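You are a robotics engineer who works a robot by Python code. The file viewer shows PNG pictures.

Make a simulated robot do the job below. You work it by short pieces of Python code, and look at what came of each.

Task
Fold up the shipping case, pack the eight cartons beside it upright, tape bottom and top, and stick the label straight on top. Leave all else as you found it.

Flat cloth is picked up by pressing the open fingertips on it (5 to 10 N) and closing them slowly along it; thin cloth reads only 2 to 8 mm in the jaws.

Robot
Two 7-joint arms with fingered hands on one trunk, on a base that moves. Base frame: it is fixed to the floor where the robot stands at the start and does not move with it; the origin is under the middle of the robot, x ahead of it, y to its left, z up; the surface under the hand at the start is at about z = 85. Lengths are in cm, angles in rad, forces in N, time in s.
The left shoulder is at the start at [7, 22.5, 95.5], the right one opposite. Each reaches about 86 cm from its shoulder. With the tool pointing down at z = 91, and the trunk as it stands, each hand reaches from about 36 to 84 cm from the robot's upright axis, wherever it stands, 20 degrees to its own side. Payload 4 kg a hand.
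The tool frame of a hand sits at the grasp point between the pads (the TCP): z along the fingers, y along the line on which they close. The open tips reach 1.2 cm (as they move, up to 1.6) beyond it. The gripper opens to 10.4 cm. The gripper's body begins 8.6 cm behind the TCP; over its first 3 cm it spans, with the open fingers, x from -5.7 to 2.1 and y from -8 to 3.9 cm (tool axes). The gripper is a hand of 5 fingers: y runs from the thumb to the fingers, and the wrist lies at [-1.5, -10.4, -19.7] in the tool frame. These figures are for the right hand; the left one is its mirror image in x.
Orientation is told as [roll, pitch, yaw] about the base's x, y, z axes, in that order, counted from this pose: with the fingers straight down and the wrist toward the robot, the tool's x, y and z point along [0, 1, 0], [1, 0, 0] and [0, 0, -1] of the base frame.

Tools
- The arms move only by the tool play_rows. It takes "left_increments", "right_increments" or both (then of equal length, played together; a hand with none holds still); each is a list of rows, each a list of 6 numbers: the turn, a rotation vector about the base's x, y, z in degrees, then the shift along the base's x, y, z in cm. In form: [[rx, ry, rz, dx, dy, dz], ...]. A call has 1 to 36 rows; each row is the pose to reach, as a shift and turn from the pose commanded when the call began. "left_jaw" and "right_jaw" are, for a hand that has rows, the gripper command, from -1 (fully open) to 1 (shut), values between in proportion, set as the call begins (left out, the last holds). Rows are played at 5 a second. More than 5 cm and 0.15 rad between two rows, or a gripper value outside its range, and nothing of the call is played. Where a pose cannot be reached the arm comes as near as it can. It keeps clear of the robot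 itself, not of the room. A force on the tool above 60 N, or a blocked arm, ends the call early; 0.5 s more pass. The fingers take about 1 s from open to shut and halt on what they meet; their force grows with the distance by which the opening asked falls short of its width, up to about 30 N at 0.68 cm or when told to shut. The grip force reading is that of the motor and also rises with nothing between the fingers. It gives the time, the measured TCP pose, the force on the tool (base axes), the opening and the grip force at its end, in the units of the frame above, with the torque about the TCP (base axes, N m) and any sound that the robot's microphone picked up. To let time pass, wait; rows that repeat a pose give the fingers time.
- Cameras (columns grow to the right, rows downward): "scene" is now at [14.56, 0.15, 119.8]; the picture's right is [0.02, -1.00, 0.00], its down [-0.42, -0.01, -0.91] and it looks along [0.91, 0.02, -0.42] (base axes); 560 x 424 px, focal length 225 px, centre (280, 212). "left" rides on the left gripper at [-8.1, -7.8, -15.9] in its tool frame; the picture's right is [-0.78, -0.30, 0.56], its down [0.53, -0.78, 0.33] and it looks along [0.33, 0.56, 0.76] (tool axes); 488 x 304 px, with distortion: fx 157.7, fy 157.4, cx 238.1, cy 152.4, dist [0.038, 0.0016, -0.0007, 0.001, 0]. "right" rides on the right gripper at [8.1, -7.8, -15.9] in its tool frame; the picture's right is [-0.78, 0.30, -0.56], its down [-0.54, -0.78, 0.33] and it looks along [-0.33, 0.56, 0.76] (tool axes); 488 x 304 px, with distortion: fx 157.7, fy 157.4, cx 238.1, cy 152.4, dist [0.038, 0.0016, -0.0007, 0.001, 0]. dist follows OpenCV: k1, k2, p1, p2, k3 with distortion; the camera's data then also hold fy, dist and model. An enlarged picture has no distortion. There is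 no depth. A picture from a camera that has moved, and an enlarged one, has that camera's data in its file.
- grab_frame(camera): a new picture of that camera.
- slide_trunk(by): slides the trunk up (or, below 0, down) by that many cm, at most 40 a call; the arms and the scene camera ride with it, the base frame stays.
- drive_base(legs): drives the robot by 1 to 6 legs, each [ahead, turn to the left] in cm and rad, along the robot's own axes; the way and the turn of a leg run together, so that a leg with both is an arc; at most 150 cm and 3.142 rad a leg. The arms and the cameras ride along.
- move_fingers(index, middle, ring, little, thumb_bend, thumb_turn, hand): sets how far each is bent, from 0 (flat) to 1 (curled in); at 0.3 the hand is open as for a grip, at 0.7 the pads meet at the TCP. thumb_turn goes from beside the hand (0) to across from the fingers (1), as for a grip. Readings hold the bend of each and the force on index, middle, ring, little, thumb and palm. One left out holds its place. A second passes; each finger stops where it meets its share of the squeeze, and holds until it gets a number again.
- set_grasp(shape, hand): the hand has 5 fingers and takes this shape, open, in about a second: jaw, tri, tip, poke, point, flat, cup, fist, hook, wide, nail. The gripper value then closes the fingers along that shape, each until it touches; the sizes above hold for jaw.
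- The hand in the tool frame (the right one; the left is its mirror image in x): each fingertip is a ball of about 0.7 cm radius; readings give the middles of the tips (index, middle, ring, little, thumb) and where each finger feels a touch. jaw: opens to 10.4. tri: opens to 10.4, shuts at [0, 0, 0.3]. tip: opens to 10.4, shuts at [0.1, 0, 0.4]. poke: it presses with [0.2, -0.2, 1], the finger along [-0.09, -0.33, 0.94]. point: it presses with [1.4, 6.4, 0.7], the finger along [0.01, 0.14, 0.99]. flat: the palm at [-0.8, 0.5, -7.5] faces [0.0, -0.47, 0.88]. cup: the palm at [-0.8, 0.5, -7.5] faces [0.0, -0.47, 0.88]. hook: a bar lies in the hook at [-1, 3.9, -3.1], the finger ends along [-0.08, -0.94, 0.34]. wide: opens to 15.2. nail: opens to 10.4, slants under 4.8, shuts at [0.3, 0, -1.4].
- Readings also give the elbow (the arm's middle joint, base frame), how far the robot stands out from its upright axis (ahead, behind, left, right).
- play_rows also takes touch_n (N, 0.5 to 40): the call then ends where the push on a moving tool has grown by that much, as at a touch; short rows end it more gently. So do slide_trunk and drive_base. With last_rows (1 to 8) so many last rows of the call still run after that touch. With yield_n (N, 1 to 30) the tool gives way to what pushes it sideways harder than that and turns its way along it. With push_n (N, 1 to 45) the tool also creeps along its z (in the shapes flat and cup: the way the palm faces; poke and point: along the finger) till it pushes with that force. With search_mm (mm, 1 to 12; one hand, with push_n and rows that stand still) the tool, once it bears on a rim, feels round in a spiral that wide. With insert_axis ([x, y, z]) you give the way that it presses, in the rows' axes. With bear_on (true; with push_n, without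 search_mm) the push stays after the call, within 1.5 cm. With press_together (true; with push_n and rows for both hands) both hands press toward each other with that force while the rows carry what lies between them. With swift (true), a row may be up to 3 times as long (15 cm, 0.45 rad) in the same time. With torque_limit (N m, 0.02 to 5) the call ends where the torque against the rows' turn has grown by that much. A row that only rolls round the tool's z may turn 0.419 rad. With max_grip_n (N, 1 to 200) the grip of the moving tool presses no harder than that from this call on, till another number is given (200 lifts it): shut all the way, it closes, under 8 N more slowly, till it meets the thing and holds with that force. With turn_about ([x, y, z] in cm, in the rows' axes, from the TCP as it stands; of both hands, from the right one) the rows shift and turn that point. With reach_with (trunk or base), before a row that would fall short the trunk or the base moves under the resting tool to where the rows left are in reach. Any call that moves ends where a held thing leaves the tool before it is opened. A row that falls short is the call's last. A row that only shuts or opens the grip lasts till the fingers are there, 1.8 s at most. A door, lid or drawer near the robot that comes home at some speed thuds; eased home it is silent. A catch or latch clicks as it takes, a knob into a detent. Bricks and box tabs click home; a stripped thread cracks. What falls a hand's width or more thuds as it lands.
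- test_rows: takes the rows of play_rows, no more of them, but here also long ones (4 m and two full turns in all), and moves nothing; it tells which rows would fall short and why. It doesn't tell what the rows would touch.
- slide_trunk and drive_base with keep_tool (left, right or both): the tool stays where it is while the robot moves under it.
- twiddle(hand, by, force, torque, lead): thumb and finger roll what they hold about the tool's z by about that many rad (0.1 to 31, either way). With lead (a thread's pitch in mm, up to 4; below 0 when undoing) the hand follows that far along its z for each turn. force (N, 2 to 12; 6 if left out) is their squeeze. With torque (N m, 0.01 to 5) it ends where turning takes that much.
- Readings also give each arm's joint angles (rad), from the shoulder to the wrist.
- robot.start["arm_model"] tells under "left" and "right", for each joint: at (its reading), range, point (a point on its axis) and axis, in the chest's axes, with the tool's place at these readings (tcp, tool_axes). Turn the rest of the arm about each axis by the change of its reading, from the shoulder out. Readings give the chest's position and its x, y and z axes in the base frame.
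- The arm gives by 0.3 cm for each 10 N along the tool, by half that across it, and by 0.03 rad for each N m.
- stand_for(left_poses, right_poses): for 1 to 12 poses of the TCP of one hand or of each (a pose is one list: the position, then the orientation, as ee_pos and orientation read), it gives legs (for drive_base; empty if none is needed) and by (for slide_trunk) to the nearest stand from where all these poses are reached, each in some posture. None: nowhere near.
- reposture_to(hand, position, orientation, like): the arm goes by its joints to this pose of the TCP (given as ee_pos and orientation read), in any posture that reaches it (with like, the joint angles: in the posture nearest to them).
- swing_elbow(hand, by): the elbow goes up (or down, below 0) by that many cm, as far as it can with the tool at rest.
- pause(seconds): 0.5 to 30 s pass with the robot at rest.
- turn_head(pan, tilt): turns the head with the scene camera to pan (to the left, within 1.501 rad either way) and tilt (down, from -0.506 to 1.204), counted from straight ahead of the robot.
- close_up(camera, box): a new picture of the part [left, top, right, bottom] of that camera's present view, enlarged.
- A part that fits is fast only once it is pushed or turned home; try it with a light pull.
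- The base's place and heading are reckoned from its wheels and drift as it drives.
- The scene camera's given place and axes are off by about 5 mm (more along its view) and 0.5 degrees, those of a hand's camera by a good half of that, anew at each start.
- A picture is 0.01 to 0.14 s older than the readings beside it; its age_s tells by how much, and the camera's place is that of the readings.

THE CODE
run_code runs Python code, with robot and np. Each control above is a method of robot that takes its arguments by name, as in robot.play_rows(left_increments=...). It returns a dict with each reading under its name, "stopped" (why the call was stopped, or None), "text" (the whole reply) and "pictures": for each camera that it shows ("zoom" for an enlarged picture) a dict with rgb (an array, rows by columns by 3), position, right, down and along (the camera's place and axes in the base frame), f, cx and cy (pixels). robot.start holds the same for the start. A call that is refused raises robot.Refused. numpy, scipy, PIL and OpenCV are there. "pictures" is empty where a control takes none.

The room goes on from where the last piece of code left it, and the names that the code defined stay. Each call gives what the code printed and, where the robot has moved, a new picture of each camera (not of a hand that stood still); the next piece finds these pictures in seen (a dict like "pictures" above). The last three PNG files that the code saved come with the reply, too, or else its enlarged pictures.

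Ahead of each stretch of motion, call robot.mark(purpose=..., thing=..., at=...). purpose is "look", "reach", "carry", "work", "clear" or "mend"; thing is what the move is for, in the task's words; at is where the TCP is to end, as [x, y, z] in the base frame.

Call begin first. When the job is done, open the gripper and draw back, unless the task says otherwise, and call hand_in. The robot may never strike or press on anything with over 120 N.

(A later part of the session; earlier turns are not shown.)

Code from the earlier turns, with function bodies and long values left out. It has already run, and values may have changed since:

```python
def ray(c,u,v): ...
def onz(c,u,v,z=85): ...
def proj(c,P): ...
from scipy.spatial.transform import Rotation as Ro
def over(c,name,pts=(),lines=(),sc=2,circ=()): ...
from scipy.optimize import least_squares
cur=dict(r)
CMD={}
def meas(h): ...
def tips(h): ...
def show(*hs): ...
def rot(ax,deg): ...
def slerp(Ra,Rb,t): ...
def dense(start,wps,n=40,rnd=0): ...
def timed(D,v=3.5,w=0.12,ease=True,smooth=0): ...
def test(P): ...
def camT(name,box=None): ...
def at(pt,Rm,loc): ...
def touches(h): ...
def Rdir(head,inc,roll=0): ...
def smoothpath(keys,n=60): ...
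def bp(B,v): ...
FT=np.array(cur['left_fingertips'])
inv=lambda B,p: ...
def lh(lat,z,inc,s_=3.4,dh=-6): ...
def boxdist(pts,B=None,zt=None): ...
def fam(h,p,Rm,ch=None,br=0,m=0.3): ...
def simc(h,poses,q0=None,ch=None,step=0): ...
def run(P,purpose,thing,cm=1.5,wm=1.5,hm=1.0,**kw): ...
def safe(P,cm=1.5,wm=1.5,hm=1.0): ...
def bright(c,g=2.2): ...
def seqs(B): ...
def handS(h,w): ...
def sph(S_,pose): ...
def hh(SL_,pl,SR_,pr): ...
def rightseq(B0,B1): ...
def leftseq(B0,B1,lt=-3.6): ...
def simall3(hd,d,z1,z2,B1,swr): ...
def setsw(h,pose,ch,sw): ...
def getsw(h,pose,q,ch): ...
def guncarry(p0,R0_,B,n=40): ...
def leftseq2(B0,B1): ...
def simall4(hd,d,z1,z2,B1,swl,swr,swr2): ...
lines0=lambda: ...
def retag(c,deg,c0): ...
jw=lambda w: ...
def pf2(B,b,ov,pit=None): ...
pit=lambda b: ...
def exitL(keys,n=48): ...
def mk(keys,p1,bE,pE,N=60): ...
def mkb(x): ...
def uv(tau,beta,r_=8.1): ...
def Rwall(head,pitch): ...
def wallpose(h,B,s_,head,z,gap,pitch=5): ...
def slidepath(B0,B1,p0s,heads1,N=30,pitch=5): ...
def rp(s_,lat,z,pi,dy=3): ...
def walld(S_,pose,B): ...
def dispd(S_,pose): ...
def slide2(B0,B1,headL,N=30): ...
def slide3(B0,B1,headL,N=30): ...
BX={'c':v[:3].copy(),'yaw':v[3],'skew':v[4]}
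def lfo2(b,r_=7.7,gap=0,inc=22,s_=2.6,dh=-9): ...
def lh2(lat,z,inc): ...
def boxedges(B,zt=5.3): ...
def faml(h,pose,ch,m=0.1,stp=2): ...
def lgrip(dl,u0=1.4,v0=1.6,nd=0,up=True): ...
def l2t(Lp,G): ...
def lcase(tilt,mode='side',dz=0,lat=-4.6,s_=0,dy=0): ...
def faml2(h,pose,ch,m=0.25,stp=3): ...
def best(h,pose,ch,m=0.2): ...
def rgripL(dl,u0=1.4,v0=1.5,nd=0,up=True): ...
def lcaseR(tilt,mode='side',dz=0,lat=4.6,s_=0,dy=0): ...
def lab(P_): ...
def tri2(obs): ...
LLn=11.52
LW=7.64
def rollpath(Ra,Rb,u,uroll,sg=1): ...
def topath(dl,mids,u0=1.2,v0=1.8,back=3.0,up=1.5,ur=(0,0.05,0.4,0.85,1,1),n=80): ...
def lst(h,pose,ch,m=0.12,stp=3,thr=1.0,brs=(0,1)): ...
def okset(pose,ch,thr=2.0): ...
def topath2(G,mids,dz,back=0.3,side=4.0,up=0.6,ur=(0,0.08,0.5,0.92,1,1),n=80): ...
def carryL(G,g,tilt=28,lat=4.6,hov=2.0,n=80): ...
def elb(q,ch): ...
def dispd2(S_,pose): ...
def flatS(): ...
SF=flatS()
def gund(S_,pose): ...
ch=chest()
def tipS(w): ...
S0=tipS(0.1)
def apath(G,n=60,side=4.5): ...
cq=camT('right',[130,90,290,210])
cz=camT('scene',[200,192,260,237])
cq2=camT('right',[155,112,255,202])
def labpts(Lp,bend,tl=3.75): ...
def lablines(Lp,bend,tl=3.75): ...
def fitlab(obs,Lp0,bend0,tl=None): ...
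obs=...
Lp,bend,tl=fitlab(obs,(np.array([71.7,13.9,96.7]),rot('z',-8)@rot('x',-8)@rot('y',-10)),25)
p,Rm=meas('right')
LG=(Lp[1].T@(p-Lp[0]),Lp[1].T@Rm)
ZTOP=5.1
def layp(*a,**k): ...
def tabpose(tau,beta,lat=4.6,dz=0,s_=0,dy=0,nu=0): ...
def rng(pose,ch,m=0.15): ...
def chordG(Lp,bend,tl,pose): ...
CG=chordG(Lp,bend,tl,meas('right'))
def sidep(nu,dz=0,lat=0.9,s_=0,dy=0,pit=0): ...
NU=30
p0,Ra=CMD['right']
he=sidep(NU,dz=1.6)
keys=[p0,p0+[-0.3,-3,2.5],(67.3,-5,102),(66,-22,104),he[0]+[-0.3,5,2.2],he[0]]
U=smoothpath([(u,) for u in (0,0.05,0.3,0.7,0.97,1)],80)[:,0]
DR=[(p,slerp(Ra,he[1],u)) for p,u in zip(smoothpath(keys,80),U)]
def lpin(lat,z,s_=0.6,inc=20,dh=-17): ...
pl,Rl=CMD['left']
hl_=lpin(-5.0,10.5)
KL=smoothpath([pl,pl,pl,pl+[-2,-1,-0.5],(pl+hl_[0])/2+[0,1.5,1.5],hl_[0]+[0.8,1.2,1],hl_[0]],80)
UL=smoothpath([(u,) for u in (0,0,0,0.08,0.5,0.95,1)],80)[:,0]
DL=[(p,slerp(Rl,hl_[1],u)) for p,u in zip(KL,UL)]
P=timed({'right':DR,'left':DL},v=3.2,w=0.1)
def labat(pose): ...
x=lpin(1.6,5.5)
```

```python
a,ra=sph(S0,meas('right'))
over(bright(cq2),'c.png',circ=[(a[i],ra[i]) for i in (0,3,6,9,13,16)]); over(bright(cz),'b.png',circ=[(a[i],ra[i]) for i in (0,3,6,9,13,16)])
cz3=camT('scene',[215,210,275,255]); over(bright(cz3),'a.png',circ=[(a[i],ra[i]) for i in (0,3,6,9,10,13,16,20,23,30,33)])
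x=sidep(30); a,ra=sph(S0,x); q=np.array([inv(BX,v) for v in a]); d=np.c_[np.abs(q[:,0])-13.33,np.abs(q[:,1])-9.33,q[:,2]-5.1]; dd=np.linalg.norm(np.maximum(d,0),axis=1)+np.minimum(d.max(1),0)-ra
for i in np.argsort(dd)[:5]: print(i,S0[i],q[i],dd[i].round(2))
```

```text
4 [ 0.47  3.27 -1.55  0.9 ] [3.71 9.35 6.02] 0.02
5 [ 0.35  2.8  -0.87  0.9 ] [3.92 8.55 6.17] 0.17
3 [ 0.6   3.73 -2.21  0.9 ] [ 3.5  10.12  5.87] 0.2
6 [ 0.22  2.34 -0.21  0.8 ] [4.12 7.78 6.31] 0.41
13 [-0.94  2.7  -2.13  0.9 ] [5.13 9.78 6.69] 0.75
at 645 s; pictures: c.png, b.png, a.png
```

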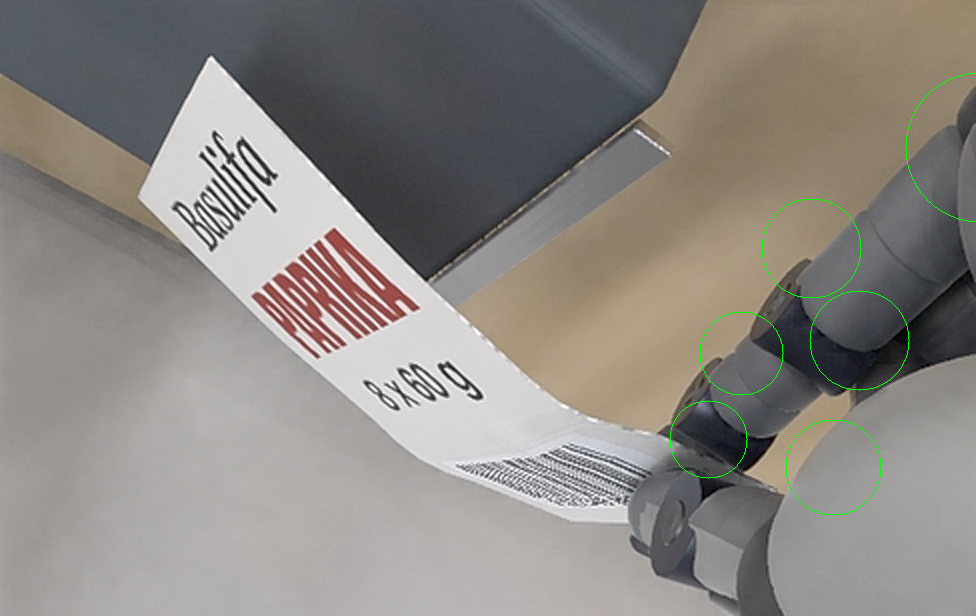

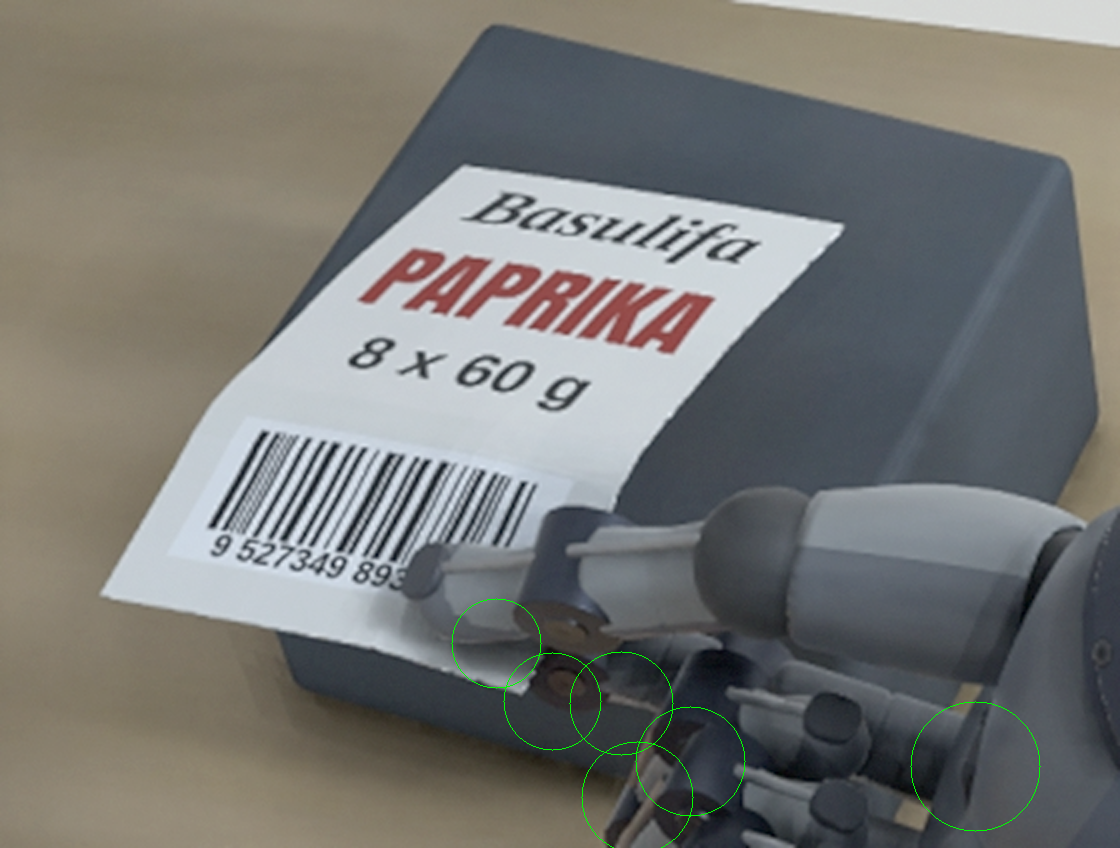

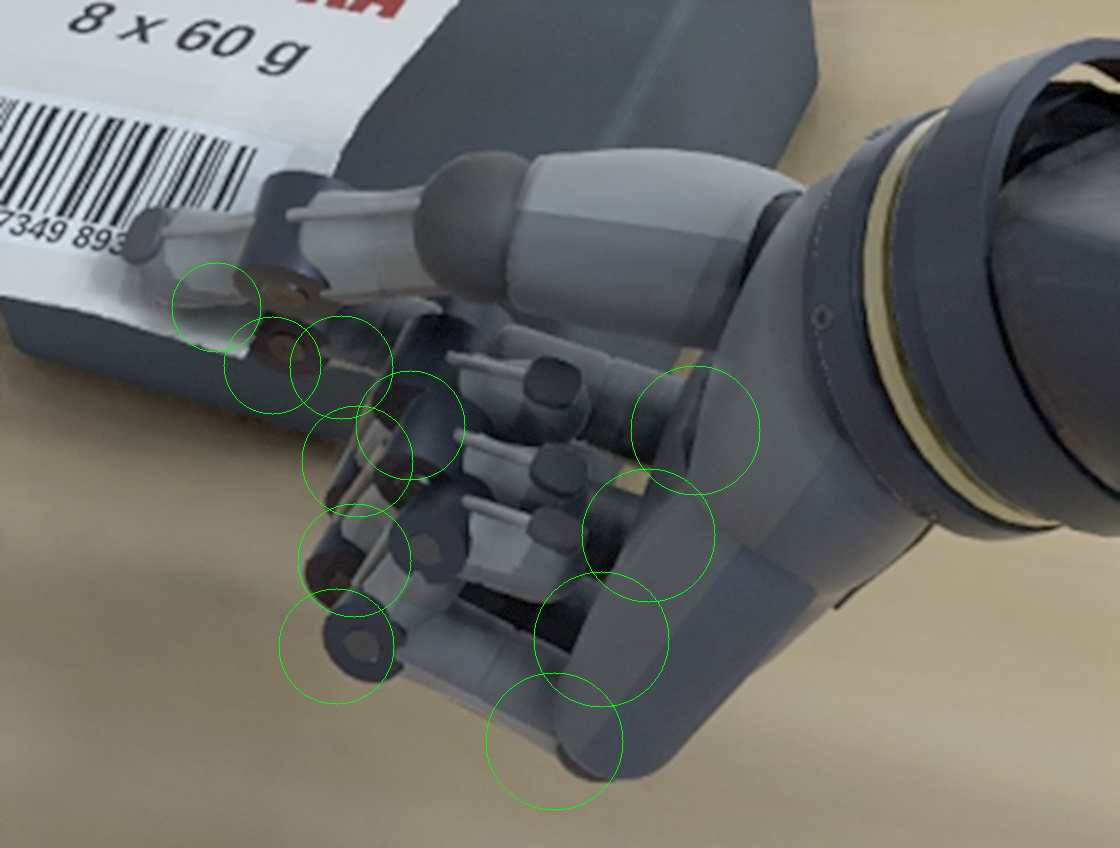

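```python
p,Rm=meas('right')
def intool(c,u,v,x):
    o,d=ray(c,u/2,v/2); o=Rm.T@(o-p); d=Rm.T@d; return o+d*(x-o[0])/d[0]
for nm,u,v,x in (('dip',724,420,0.35),('pip',822,335,0.65),('dip face',700,395,1.1),('pip face',780,305,1.5)): print(nm,intool(cq2,u,v,x))
print('mcp',intool(cq,860,205,1.2))
print('dip face near (scene)',intool(cz3,283+6,345-11,-0.45),'little pip',intool(cz3,363+6,645-11,-5.1),'ring pip',intool(cz3,330+6,578-11,-3.6))
```

```text
dip [ 0.35  0.68 -0.69]
pip [ 0.65  1.3  -3.51]
dip face [ 1.1   0.66 -1.01]
pip face [ 1.5   1.34 -3.47]
mcp [ 1.2   2.91 -7.71]
dip face near (scene) [-0.45  0.34 -1.18] little pip [-5.1   0.57 -4.52] ring pip [-3.6   1.49 -3.16]
at 645 s; pictures: none, as the robot has not moved
```

```python
def tipS2():
    T_=[]; ch_=[np.array([(1.2,2.9,-7.6),(0.65,1.5,-3.5),(0.35,0.75,-1.1),(0.19,0.16,0.4)])]
    for xm,tp,pp in ((-0.9,(-0.98,-0.19,-5.9),(2.1,-3.0)),(-2.9,(-2.48,-0.38,-6.5),(1.9,-3.3)),(-4.8,(-3.68,-0.53,-7.1),(1.3,-4.4))):
        ch_.append(np.array([(xm,2.9,-7.6),((xm+tp[0])/2,*pp),(tp[0],-0.4,tp[2]+1.7),tp]))
    for P_ in ch_:
        for i in range(3):
            for t in (0,0.33,0.67): T_.append((*(P_[i]+(P_[i+1]-P_[i])*t),(1.05,0.9,0.8)[i]))
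        T_.append((*P_[3],0.72))
    return np.vstack([np.array(T_),handS('right',0.1)[28:]])
S0=tipS2()
for nu in (12,15,18,22): x=sidep(nu); print(nu,walld(S0,x,BX),gund(S0,x),inv(BX,x[0]),rng(x,ch))
NU=18
p0,Ra=CMD['right']; he=sidep(NU,dz=1.6)
keys=[p0,p0+[-0.3,-3,2.5],(67.3,-5,102),(66,-22,103.5),he[0]+[-0.3,5,2.2],he[0]]
U=smoothpath([(u,) for u in (0,0.05,0.3,0.7,0.97,1)],80)[:,0]
DR=[(p,slerp(Ra,he[1],u)) for p,u in zip(smoothpath(keys,80),U)]
hl_=lpin(-6.0,10.5)
KL=smoothpath([pl,pl,pl,pl,pl+[-2,-1,-0.5],(pl+hl_[0])/2+[0,2,1.5],hl_[0]+[1.6,2.4,2],hl_[0]],80); UL=smoothpath([(u,) for u in (0,0,0,0,0.08,0.5,0.9,1)],80)[:,0]
DL=[(p,slerp(Rl,hl_[1],u)) for p,u in zip(KL,UL)]
P=timed({'right':DR,'left':DL},v=3.2,w=0.1); print(len(P['right']))
h1=[hh(SF,a,S0,b) for a,b in zip(P['left'],P['right'])]; h2=[round(float((np.linalg.norm(labat(b)[:,None]-sph(SF,a)[0][None],axis=2)-SF[:,3]).min()),1) for a,b in zip(P['left'],P['right'])]
h3=[walld(S0,x,BX) for x in P['right']]; print(min(h1),min(h2),h3)
if min(h1)>5 and min(h2)>3.5 and min(h3)>1.2:
    r=run(P,'carry','label',cm=2.5)
    print(cur['right_fingertips'],cur.get('right_touch'))
    def labnow():
        p,Rm=meas('right'); R_=Rm@LG[1].T; return (p-R_@LG[0],R_)
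    cz=camT('scene',[360,215,450,300]); over(cz,'a.png',lines=lablines(labnow(),bend,tl)); cq=camT('right',[130,90,290,210]); over(bright(cq),'b.png',lines=lablines(labnow(),bend,tl)); cl=camT('left',[170,30,330,150]); over(bright(cl),'c.png',lines=lablines(labnow(),bend,tl))
```

```text
12 -0.4 3.4 [4.56 7.41 6.42] (-35, 30, [0.5, 1.2, -0.7, 1.4, 2.2, -1.4, 1.2])
15 0.1 4.1 [4.56 7.33 6.75] (-35, 30, [0.5, 1.3, -0.7, 1.5, 2.1, -1.4, 1.3])
18 0.5 4.9 [4.56 7.24 7.09] (-35, 25, [0.4, 1.2, -0.5, 1.5, 2.0, -1.5, 1.3])
22 0.8 5.9 [4.56 7.09 7.53] (-35, 25, [0.4, 1.3, -0.5, 1.6, 2.0, -1.4, 1.4])
20
7.3 6.1 [15.0, 14.3, 13.5, 13.0, 11.9, 10.0, 7.6, 5.6, 4.6, 4.4, 4.7, 4.8, 4.6, 4.3, 3.8, 3.4, 3.2, 2.8, 2.0, 1.6]
right 0.1 card/wall/hand/err (9.7, 3.6, 15.1, 0.0) q_end [ 1.52  1.38 -1.96  1.53  2.36 -1.23  1.17] 
left 0.1 card/wall/hand/err (8.8, 8.0, 7.1, 0.0) q_end [ 1.44  0.29 -1.76  1.57  1.95 -0.67 -0.73] 
r p [ 65.5  -41.6   99.15] err [ 0.22 -0.04  0.01] 0.5deg F [ 0.07  0.49 -0.3 ] w 0.0 ff [16.1, 0.0, 0.0, 0.0, 16.6, 0.1] el [ 42.15 -65.2  126.17] q [1.484, 1.375, -1.922, 1.518, 2.349, -1.232, 1.182]
l p [ 64.14 -17.47  97.7 ] err [ 0.02 -0.07  0.13] 0.2deg F [ 0.47 -0.88  0.2 ] w 0.0 ff [0.0, 0.0, 0.0, 0.1, 0.0, 0.1] el [ 50.6   21.93 123.09] q [1.428, 0.29, -1.752, 1.562, 1.934, -0.679, -0.723]
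[[0.19, 0.16, 0.4], [-0.98, -0.19, -5.9], [-2.48, -0.38, -6.51], [-3.68, -0.53, -7.1], [-0.04, -0.67, 0.31]] [[0.15, -0.21, 0.25], None, None, None, [0.1, -0.15, 0.37]]
at 650 s; pictures: scene, right, left, a.png, b.png, c.png
```

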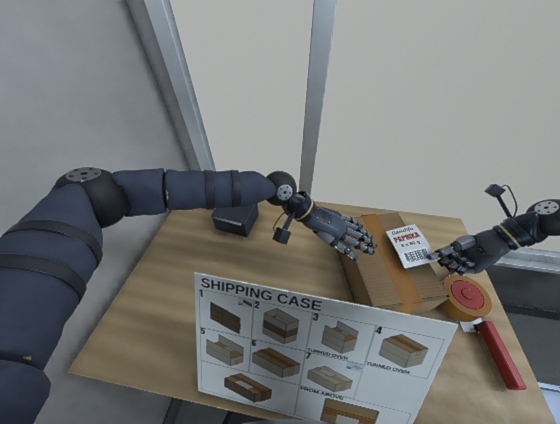

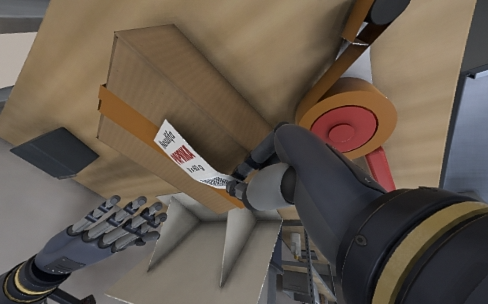

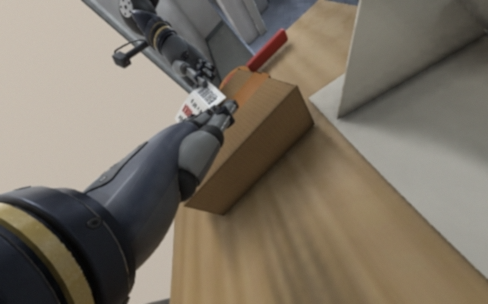

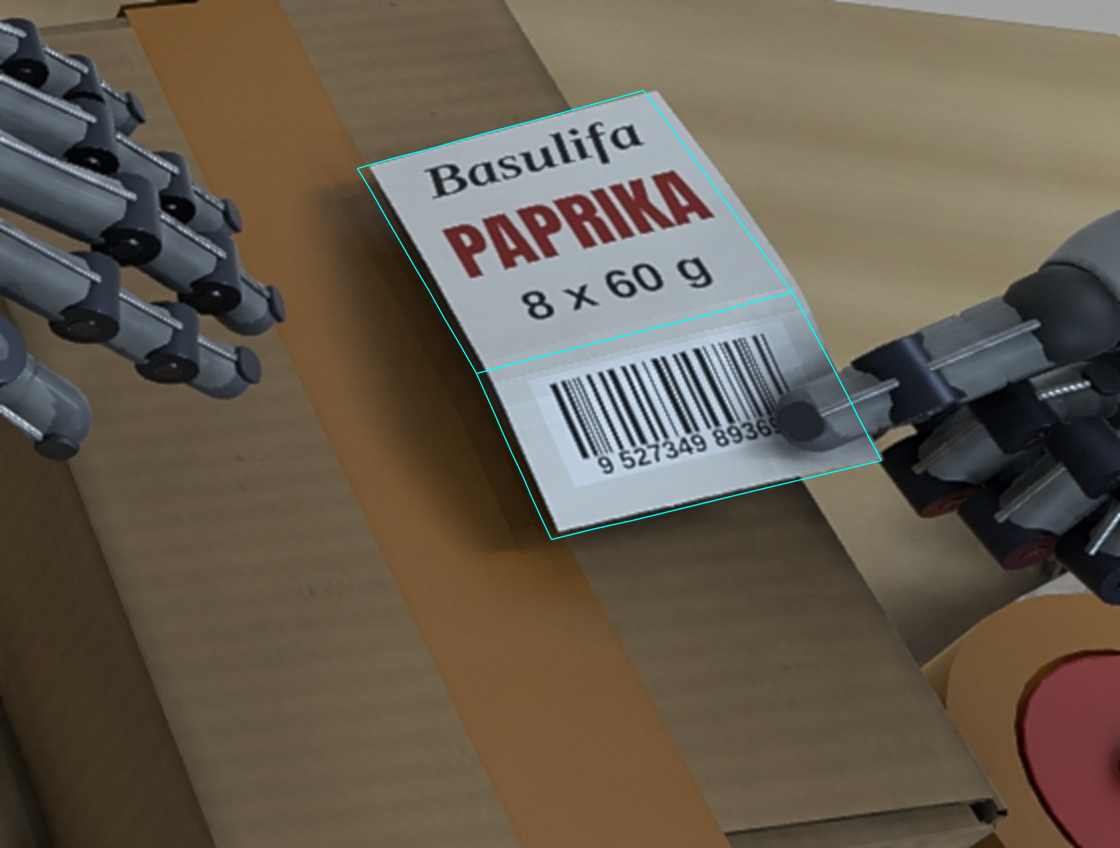

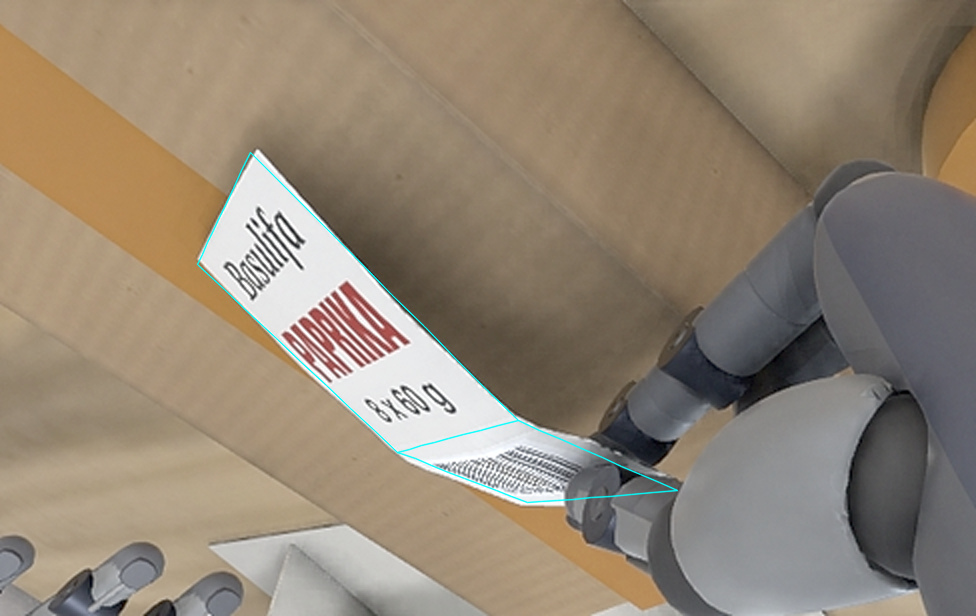

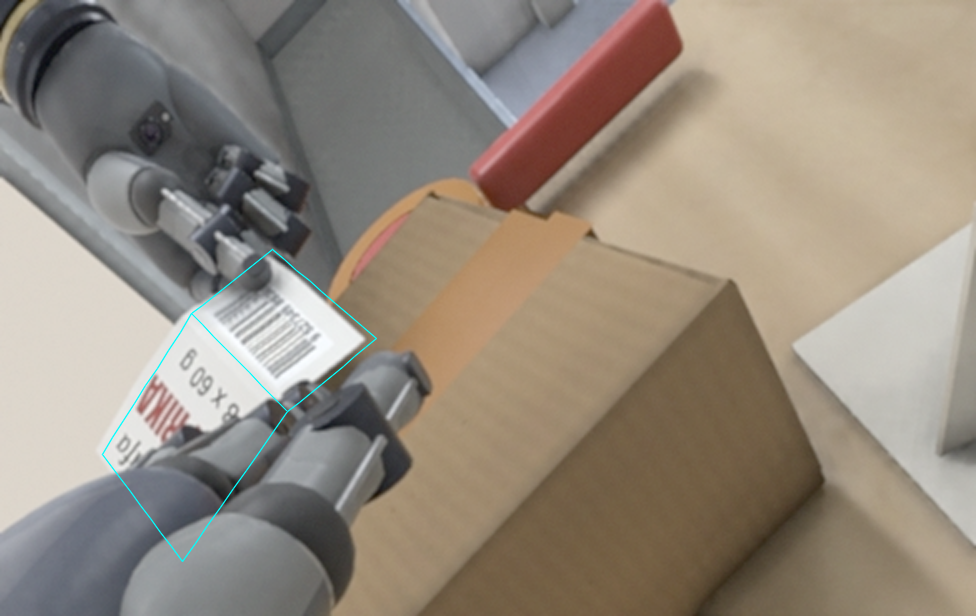

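```python
zt=BX['c'][2]+5.1
for nm,a,b in (('tapeL',(127,12),(522,846)),('tapeR',(279,0),(728,846)),('edgeR',(504,0),(1000,810)),('edgeL',(75,470),(215,846))):
    A_,B_=[inv(BX,onz(cz,u/2,v/2,zt)) for u,v in (a,b)]; print(nm,A_,B_,'ang %.2f'%np.degrees(np.arctan2(B_[1]-A_[1],B_[0]-A_[0])))
Lq={}
for k,ob in (('FL',[(cz,369,166),(cq,198,262)]),('FR',[(cz,658,90),(cq,257,149)]),('NL',[(cz,557,531),(cq,525,505)]),('NL3',[(cz,557,531),(cq,525,505),(cl,366,339)]),('NR',[(cz,884,449),(cl,268,252)])):
    x,e=tri2(ob); Lq[k]=inv(BX,x); print(k,Lq[k],e)
print({k:inv(BX,v).round(2).tolist() for k,v in labpts(labnow(),bend,tl).items()})
for nm,a,b in (('tapeR',(0,25),(222,190)),('tapeL',(0,166),(255,357))):
    A_,B_=[inv(BX,onz(cq,u/2,v/2,zt)) for u,v in (a,b)]; print('hand cam',nm,A_,B_)
```

```text
tapeL [-13.3   -2.46   5.1 ] [12.01 -2.27  5.1 ] ang 0.43
tapeR [-13.21   2.31   5.1 ] [12.56  2.43  5.1 ] ang 0.27
edgeR [-12.39   9.1    5.1 ] [12.52  9.12  5.1 ] ang 0.04
edgeL [ 1.49 -9.23  5.1 ] [11.19 -9.27  5.1 ] ang -0.26
FL [-5.84  1.32  6.75] 0.4
FR [-5.76  8.6   9.16] 0.4
NL [5.37 1.14 6.88] 0.2
NL3 [5.33 1.17 6.87] 1.4
NR [5.24 8.48 9.09] 0.6
{'NL': [5.46, 1.01, 6.67], 'NR': [5.47, 8.26, 9.08], 'KL': [1.27, 0.71, 7.6], 'KR': [1.28, 7.96, 10.01], 'FL': [-5.87, 1.04, 6.63], 'FR': [-5.86, 8.29, 9.04]}
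hand cam tapeR [-12.59   2.06   5.1 ] [-6.61  2.16  5.1 ]
hand cam tapeL [-11.63  -2.8    5.1 ] [-3.18 -3.39  5.1 ]
at 650 s; pictures: none, as the robot has not moved
```

```python
print('left tips',[inv(BX,t).round(2).tolist() for t in tips('left')]); 
over(cz,'a.png',pts=list(tips('left'))+[tips('right')[4]])
def lpin(lat,z,s_=0.6,inc=18,dh=-17,roll=0): return at(bp(BX,[s_,lat,z]),Rdir(BX['yaw']+180+dh,inc,roll),FT[1])
for ro in (-8,8):
    x=lpin(1.6,5.5,roll=ro); print(ro,[inv(BX,x[0]+x[1]@f).round(2).tolist() for f in FT], simc('left',dense(CMD['left'],[x],6))[1])
```

```text
left tips [[2.43, -7.59, 11.17], [0.54, -6.04, 10.74], [-1.87, -6.2, 10.99], [-4.65, -7.73, 11.84], [4.0, -12.55, 12.79]]
-8 [[2.34, -0.18, 6.19], [0.6, 1.6, 5.5], [-1.85, 1.26, 5.57], [-4.69, -0.64, 6.01], [3.99, -4.91, 8.06]] (2.7, 13.0, 7.1, 0.0)
8 [[2.28, -0.36, 5.61], [0.6, 1.6, 5.5], [-1.78, 1.44, 6.17], [-4.59, -0.27, 7.19], [3.89, -5.34, 6.68]] (3.6, 13.0, 7.1, 0.0)
at 650 s; pictures: a.png
```

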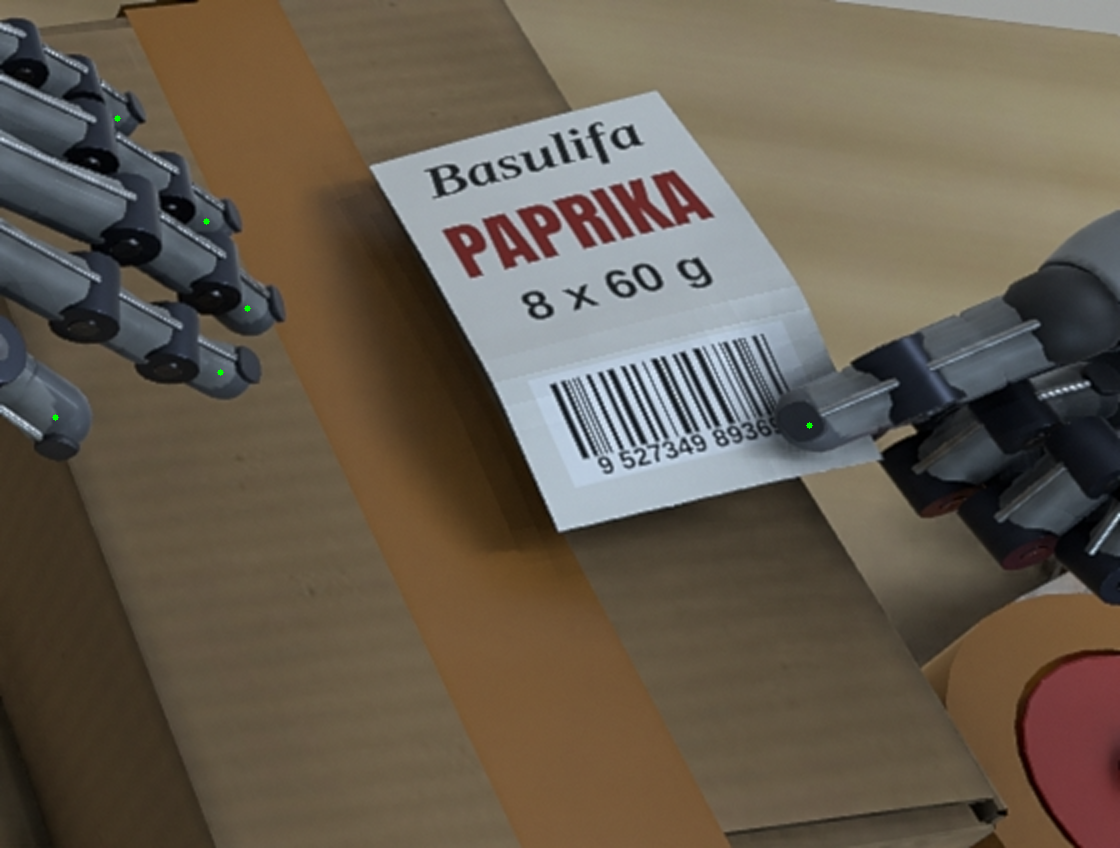

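```python
LAT=0.72; hs=sidep(NU,dz=0.05,lat=LAT,s_=0.2,dy=0.4)
def lp(lat,z,s_=0.4): return lpin(lat,z,s_=s_,inc=20,roll=-7)
DR=dense(CMD['right'],[sidep(NU,dz=0.9,lat=LAT,s_=0.2,dy=0.4),hs,hs],n=20)
DL=dense(CMD['left'],[lp(-2.5,10.0),lp(1.2,9.0),lp(2.1,7.7)],n=20)
P=timed({'right':DR,'left':DL},v=1.6,w=0.06,smooth=0.7); print(len(P['left']),[hh(SF,a,S0,b) for a,b in zip(P['left'],P['right'])])
r=run(P,'carry','label on top of the shipping case',cm=2.0); print(cur.get('right_touch'))
cz=camT('scene',[360,215,450,300]); over(cz,'a.png'); cq=camT('right',[130,90,290,210]); over(bright(cq),'b.png',lines=lablines(labnow(),bend,tl)); cl=camT('left',[170,30,330,150]); over(bright(cl),'c.png')
```

```text
7 [11.0, 9.6, 8.3, 7.1, 5.9, 5.0, 4.6]
right 0.1 card/wall/hand/err (16.2, 3.8, 22.0, 0.0) q_end [ 1.45  1.36 -1.94  1.5   2.37 -1.2   1.13] 
left 0.1 card/wall/hand/err (4.3, 13.9, 7.5, 0.0) q_end [ 1.34  0.02 -1.73  1.23  2.01 -0.73 -0.74] 
r p [ 65.26 -41.64  97.44] err [ 0.16 -0.17 -0.15] 0.5deg F [-0.13 -0.18  0.6 ] w 0.0 ff [17.3, 0.0, 0.0, 0.0, 17.4, 0.0] el [ 42.65 -65.16 126.34] q [1.52, 1.353, -2.011, 1.501, 2.379, -1.199, 1.138]
l p [ 66.01 -25.17  95.15] err [ 0.13 -0.03  0.21] 0.5deg F [ 0.79 -0.12 -0.2 ] w 0.0 ff [0.0, 0.0, 0.0, 0.0, 0.0, 0.0] el [ 52.88  13.2  119.98] q [1.347, 0.023, -1.719, 1.23, 2.004, -0.75, -0.728]
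[[0.1, -0.18, 0.36], None, None, None, [0.07, -0.13, 0.31]]
at 652 s; pictures: scene, right, left, a.png, b.png, c.png
```

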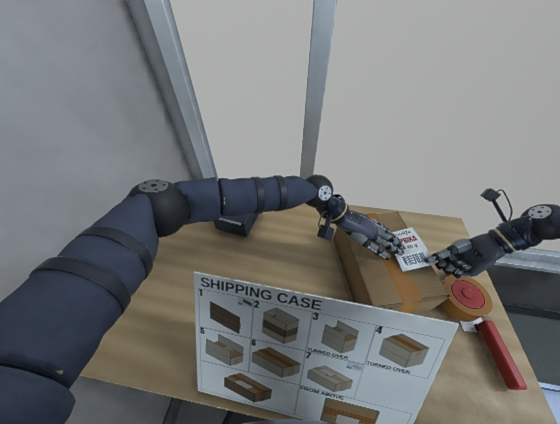

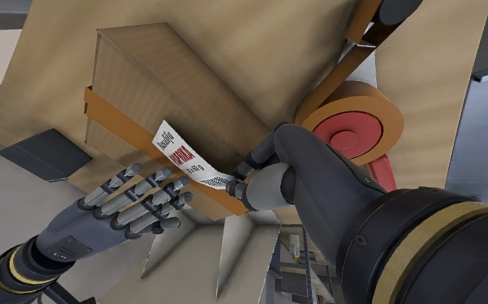

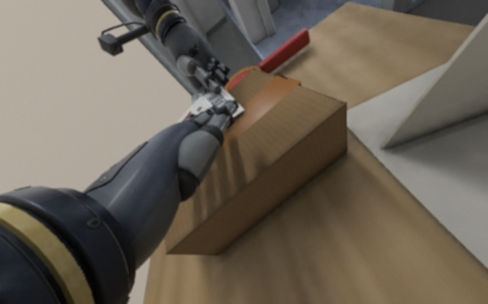

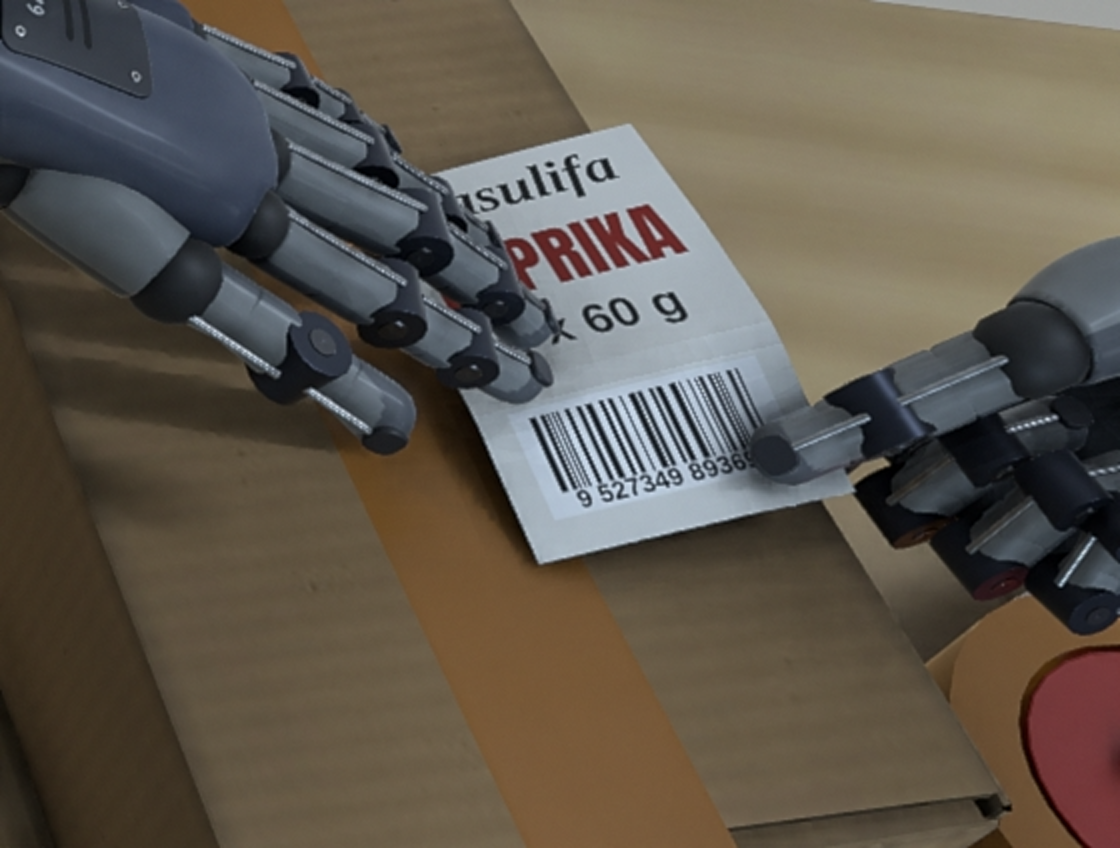

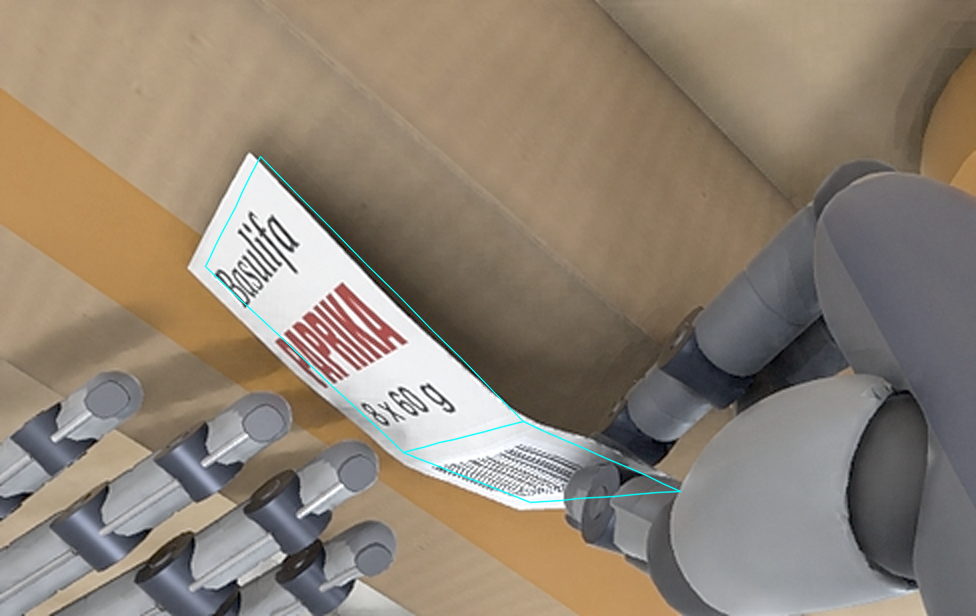

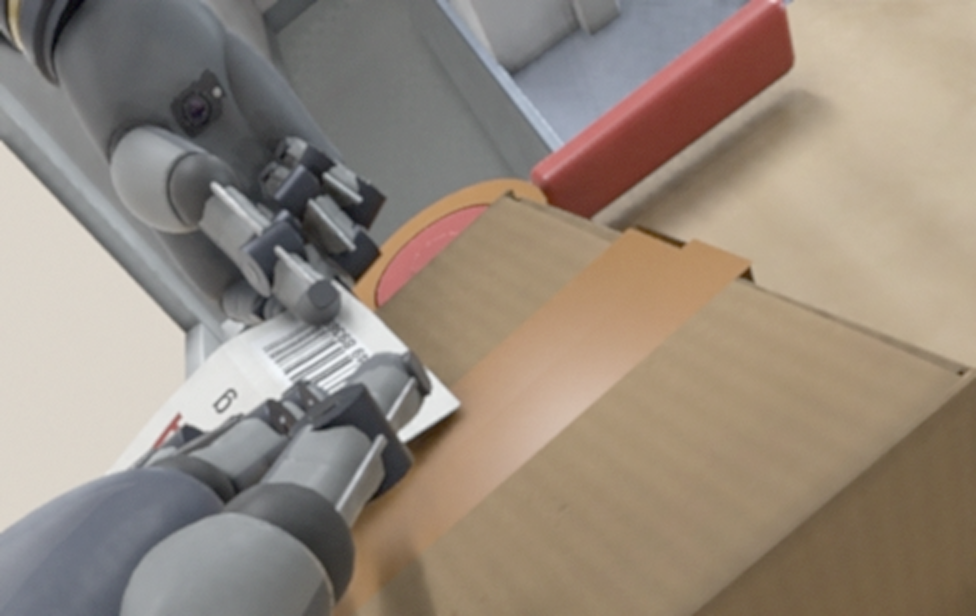

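```python
P={'left':[lp(2.1,z) for z in (7.3,6.8,6.35,5.95,5.7,5.55)]}
r=run(P,'work','label on top of the shipping case',cm=2.0); show('right'); print([None if t is None else inv(BX,t).round(2).tolist() for t in touches('left')])
cz=camT('scene',[360,215,450,300]); over(cz,'a.png'); cq=camT('right',[130,90,290,210]); over(bright(cq),'b.png',lines=lablines(labnow(),bend,tl)); cl=camT('left',[170,30,330,150]); over(bright(cl),'c.png')
```

```text
left 0.1 card/wall/hand/err (2.9, 21.6, 10.5, 0.0) q_end [ 1.3   0.02 -1.73  1.2   2.   -0.73 -0.77] 
l p [ 66.1  -25.27  93.07] err [ 0.22 -0.12  0.28] 0.3deg F [-0.73  0.51  0.7 ] w 0.0 ff [0.0, 0.9, 0.0, 0.1, 0.0, 0.1] el [ 52.58  13.11 118.6 ] q [1.304, 0.01, -1.731, 1.194, 2.005, -0.733, -0.773]
r p [ 65.24 -41.62  97.44] err [ 0.14 -0.16 -0.15] 0.6deg F [-0.2   0.03  0.2 ] w 0.0 ff [17.3, 0.0, 0.0, 0.0, 17.5, 0.1] el [ 42.81 -64.71 126.47] q [1.513, 1.349, -2.012, 1.497, 2.382, -1.194, 1.131]
[None, [0.14, 2.39, 5.28], None, None, None]
at 654 s; pictures: scene, left, a.png, b.png, c.png
```

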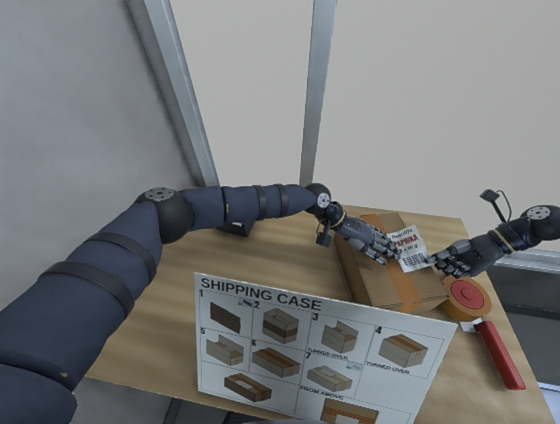

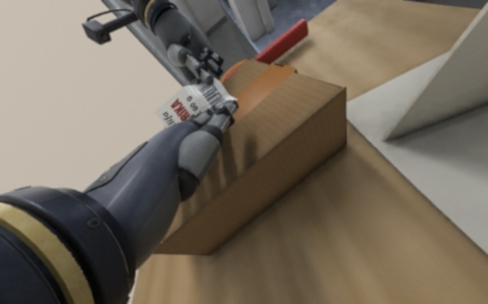

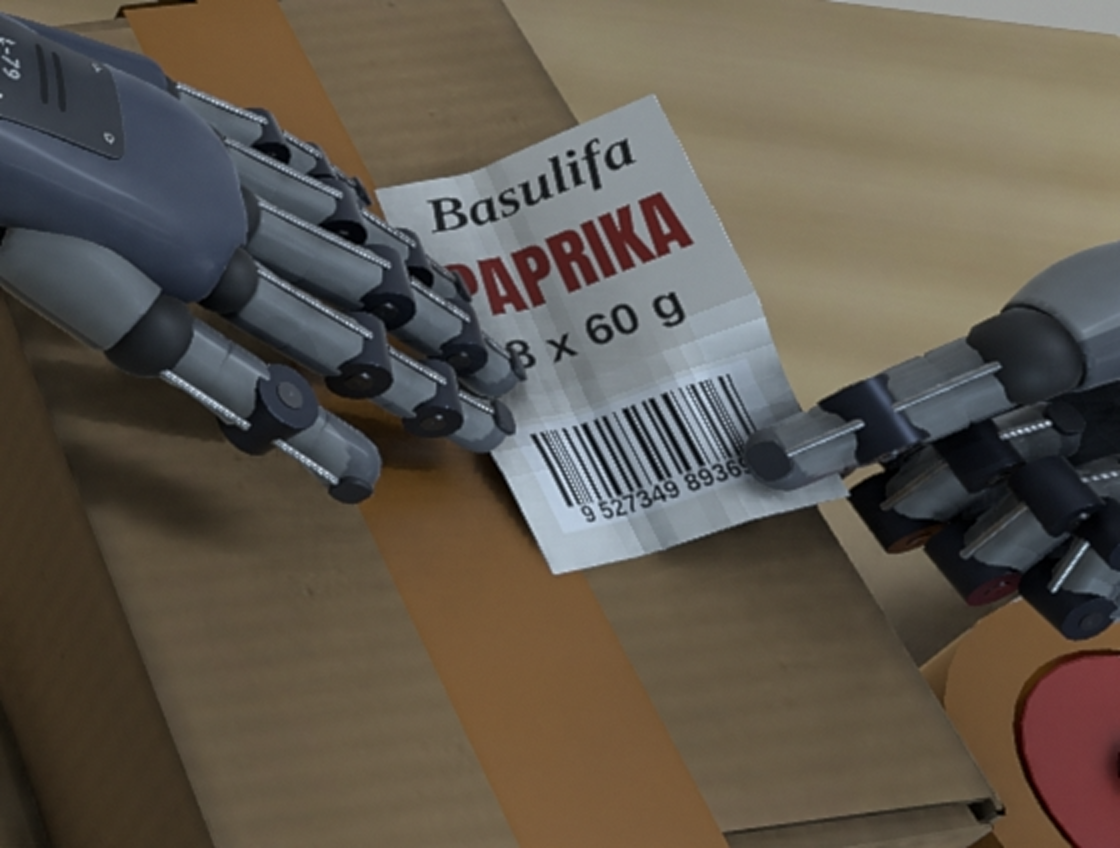

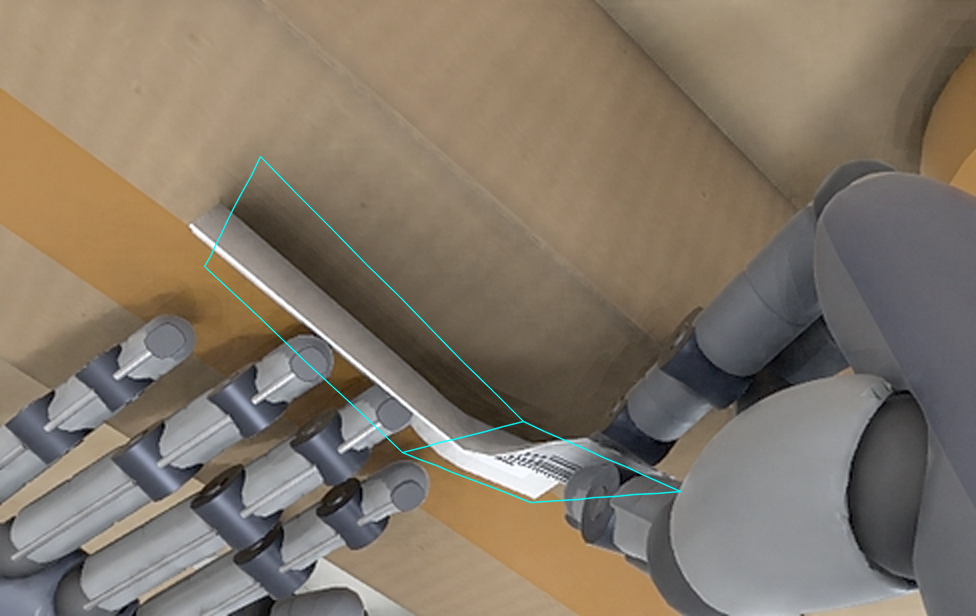

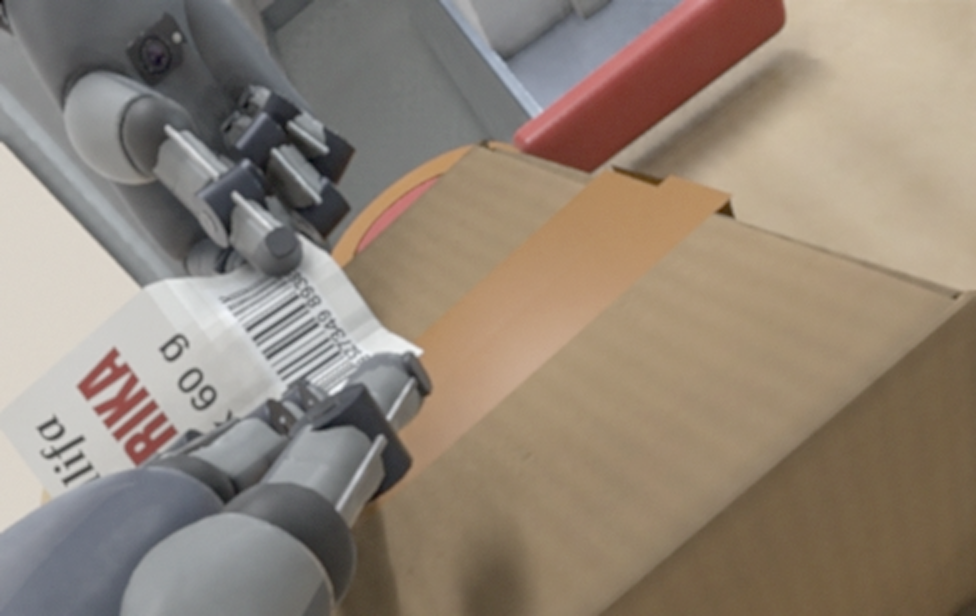

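```python
def ang(c,a,b,z=5.1):
    A_,B_=[inv(BX,onz(c,u/2,v/2,BX['c'][2]+z)) for u,v in (a,b)]; return A_[:2].round(2),B_[:2].round(2),round(float(np.degrees(np.arctan2(B_[1]-A_[1],B_[0]-A_[0]))),2)
print('label',ang(cz,(377,190),(555,574),5.25),'tapeR',ang(cz,(279,0),(728,846)))
print(tri2([(cz,555,574),(cq,535,499)]), inv(BX,tri2([(cz,555,574),(cq,535,499)])[0]))
print(inv(BX,tri2([(cz,655,95),(cq,189,227)])[0]), [inv(BX,t).round(2).tolist() for t in tips('left')])
print(cur['text'][-300:])
```

```text
label (array([-5.97,  2.22]), array([5.77, 1.64]), -2.8) tapeR (array([-13.22,   2.36]), array([12.58,  2.48]), 0.26)
(array([ 62.58, -36.56,  95.64]), np.float64(2.0)) [5.69 1.66 5.19]
[-5.49  8.19  9.57] [[2.08, 0.71, 6.6], [0.19, 2.18, 5.91], [-2.22, 1.93, 5.91], [-5.02, 0.32, 6.52], [3.65, -4.12, 8.56]]
trunk travel left (down, up): [-77.3, 16.7]
robot x, y, heading: [20.12, -11.16, 0.318]
stands out: [56.5, 27.0, 30.8, 60.5]
chest position: [19.85, -11.29, 127.86]
chest axes: [[0.9491, 0.315, -0.0001], [-0.315, 0.9491, 0.0001], [0.0001, -0.0001, 1.0]]
head pan, tilt: [0.002, 0.848]
stops so far: 3
at 654 s; pictures: none, as the robot has not moved
```

```python
cz2=camT('scene',[380,222,440,278]); over(bright(cz2),'a.png',pts=list(tips('left')[:4])); cq2=camT('right',[150,120,250,195]); over(bright(cq2),'b.png',pts=list(tips('left')[:4])); cl2=camT('left',[150,65,260,140]); over(bright(cl2),'c.png')
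```

```text
at 654 s; pictures: a.png, b.png, c.png
```

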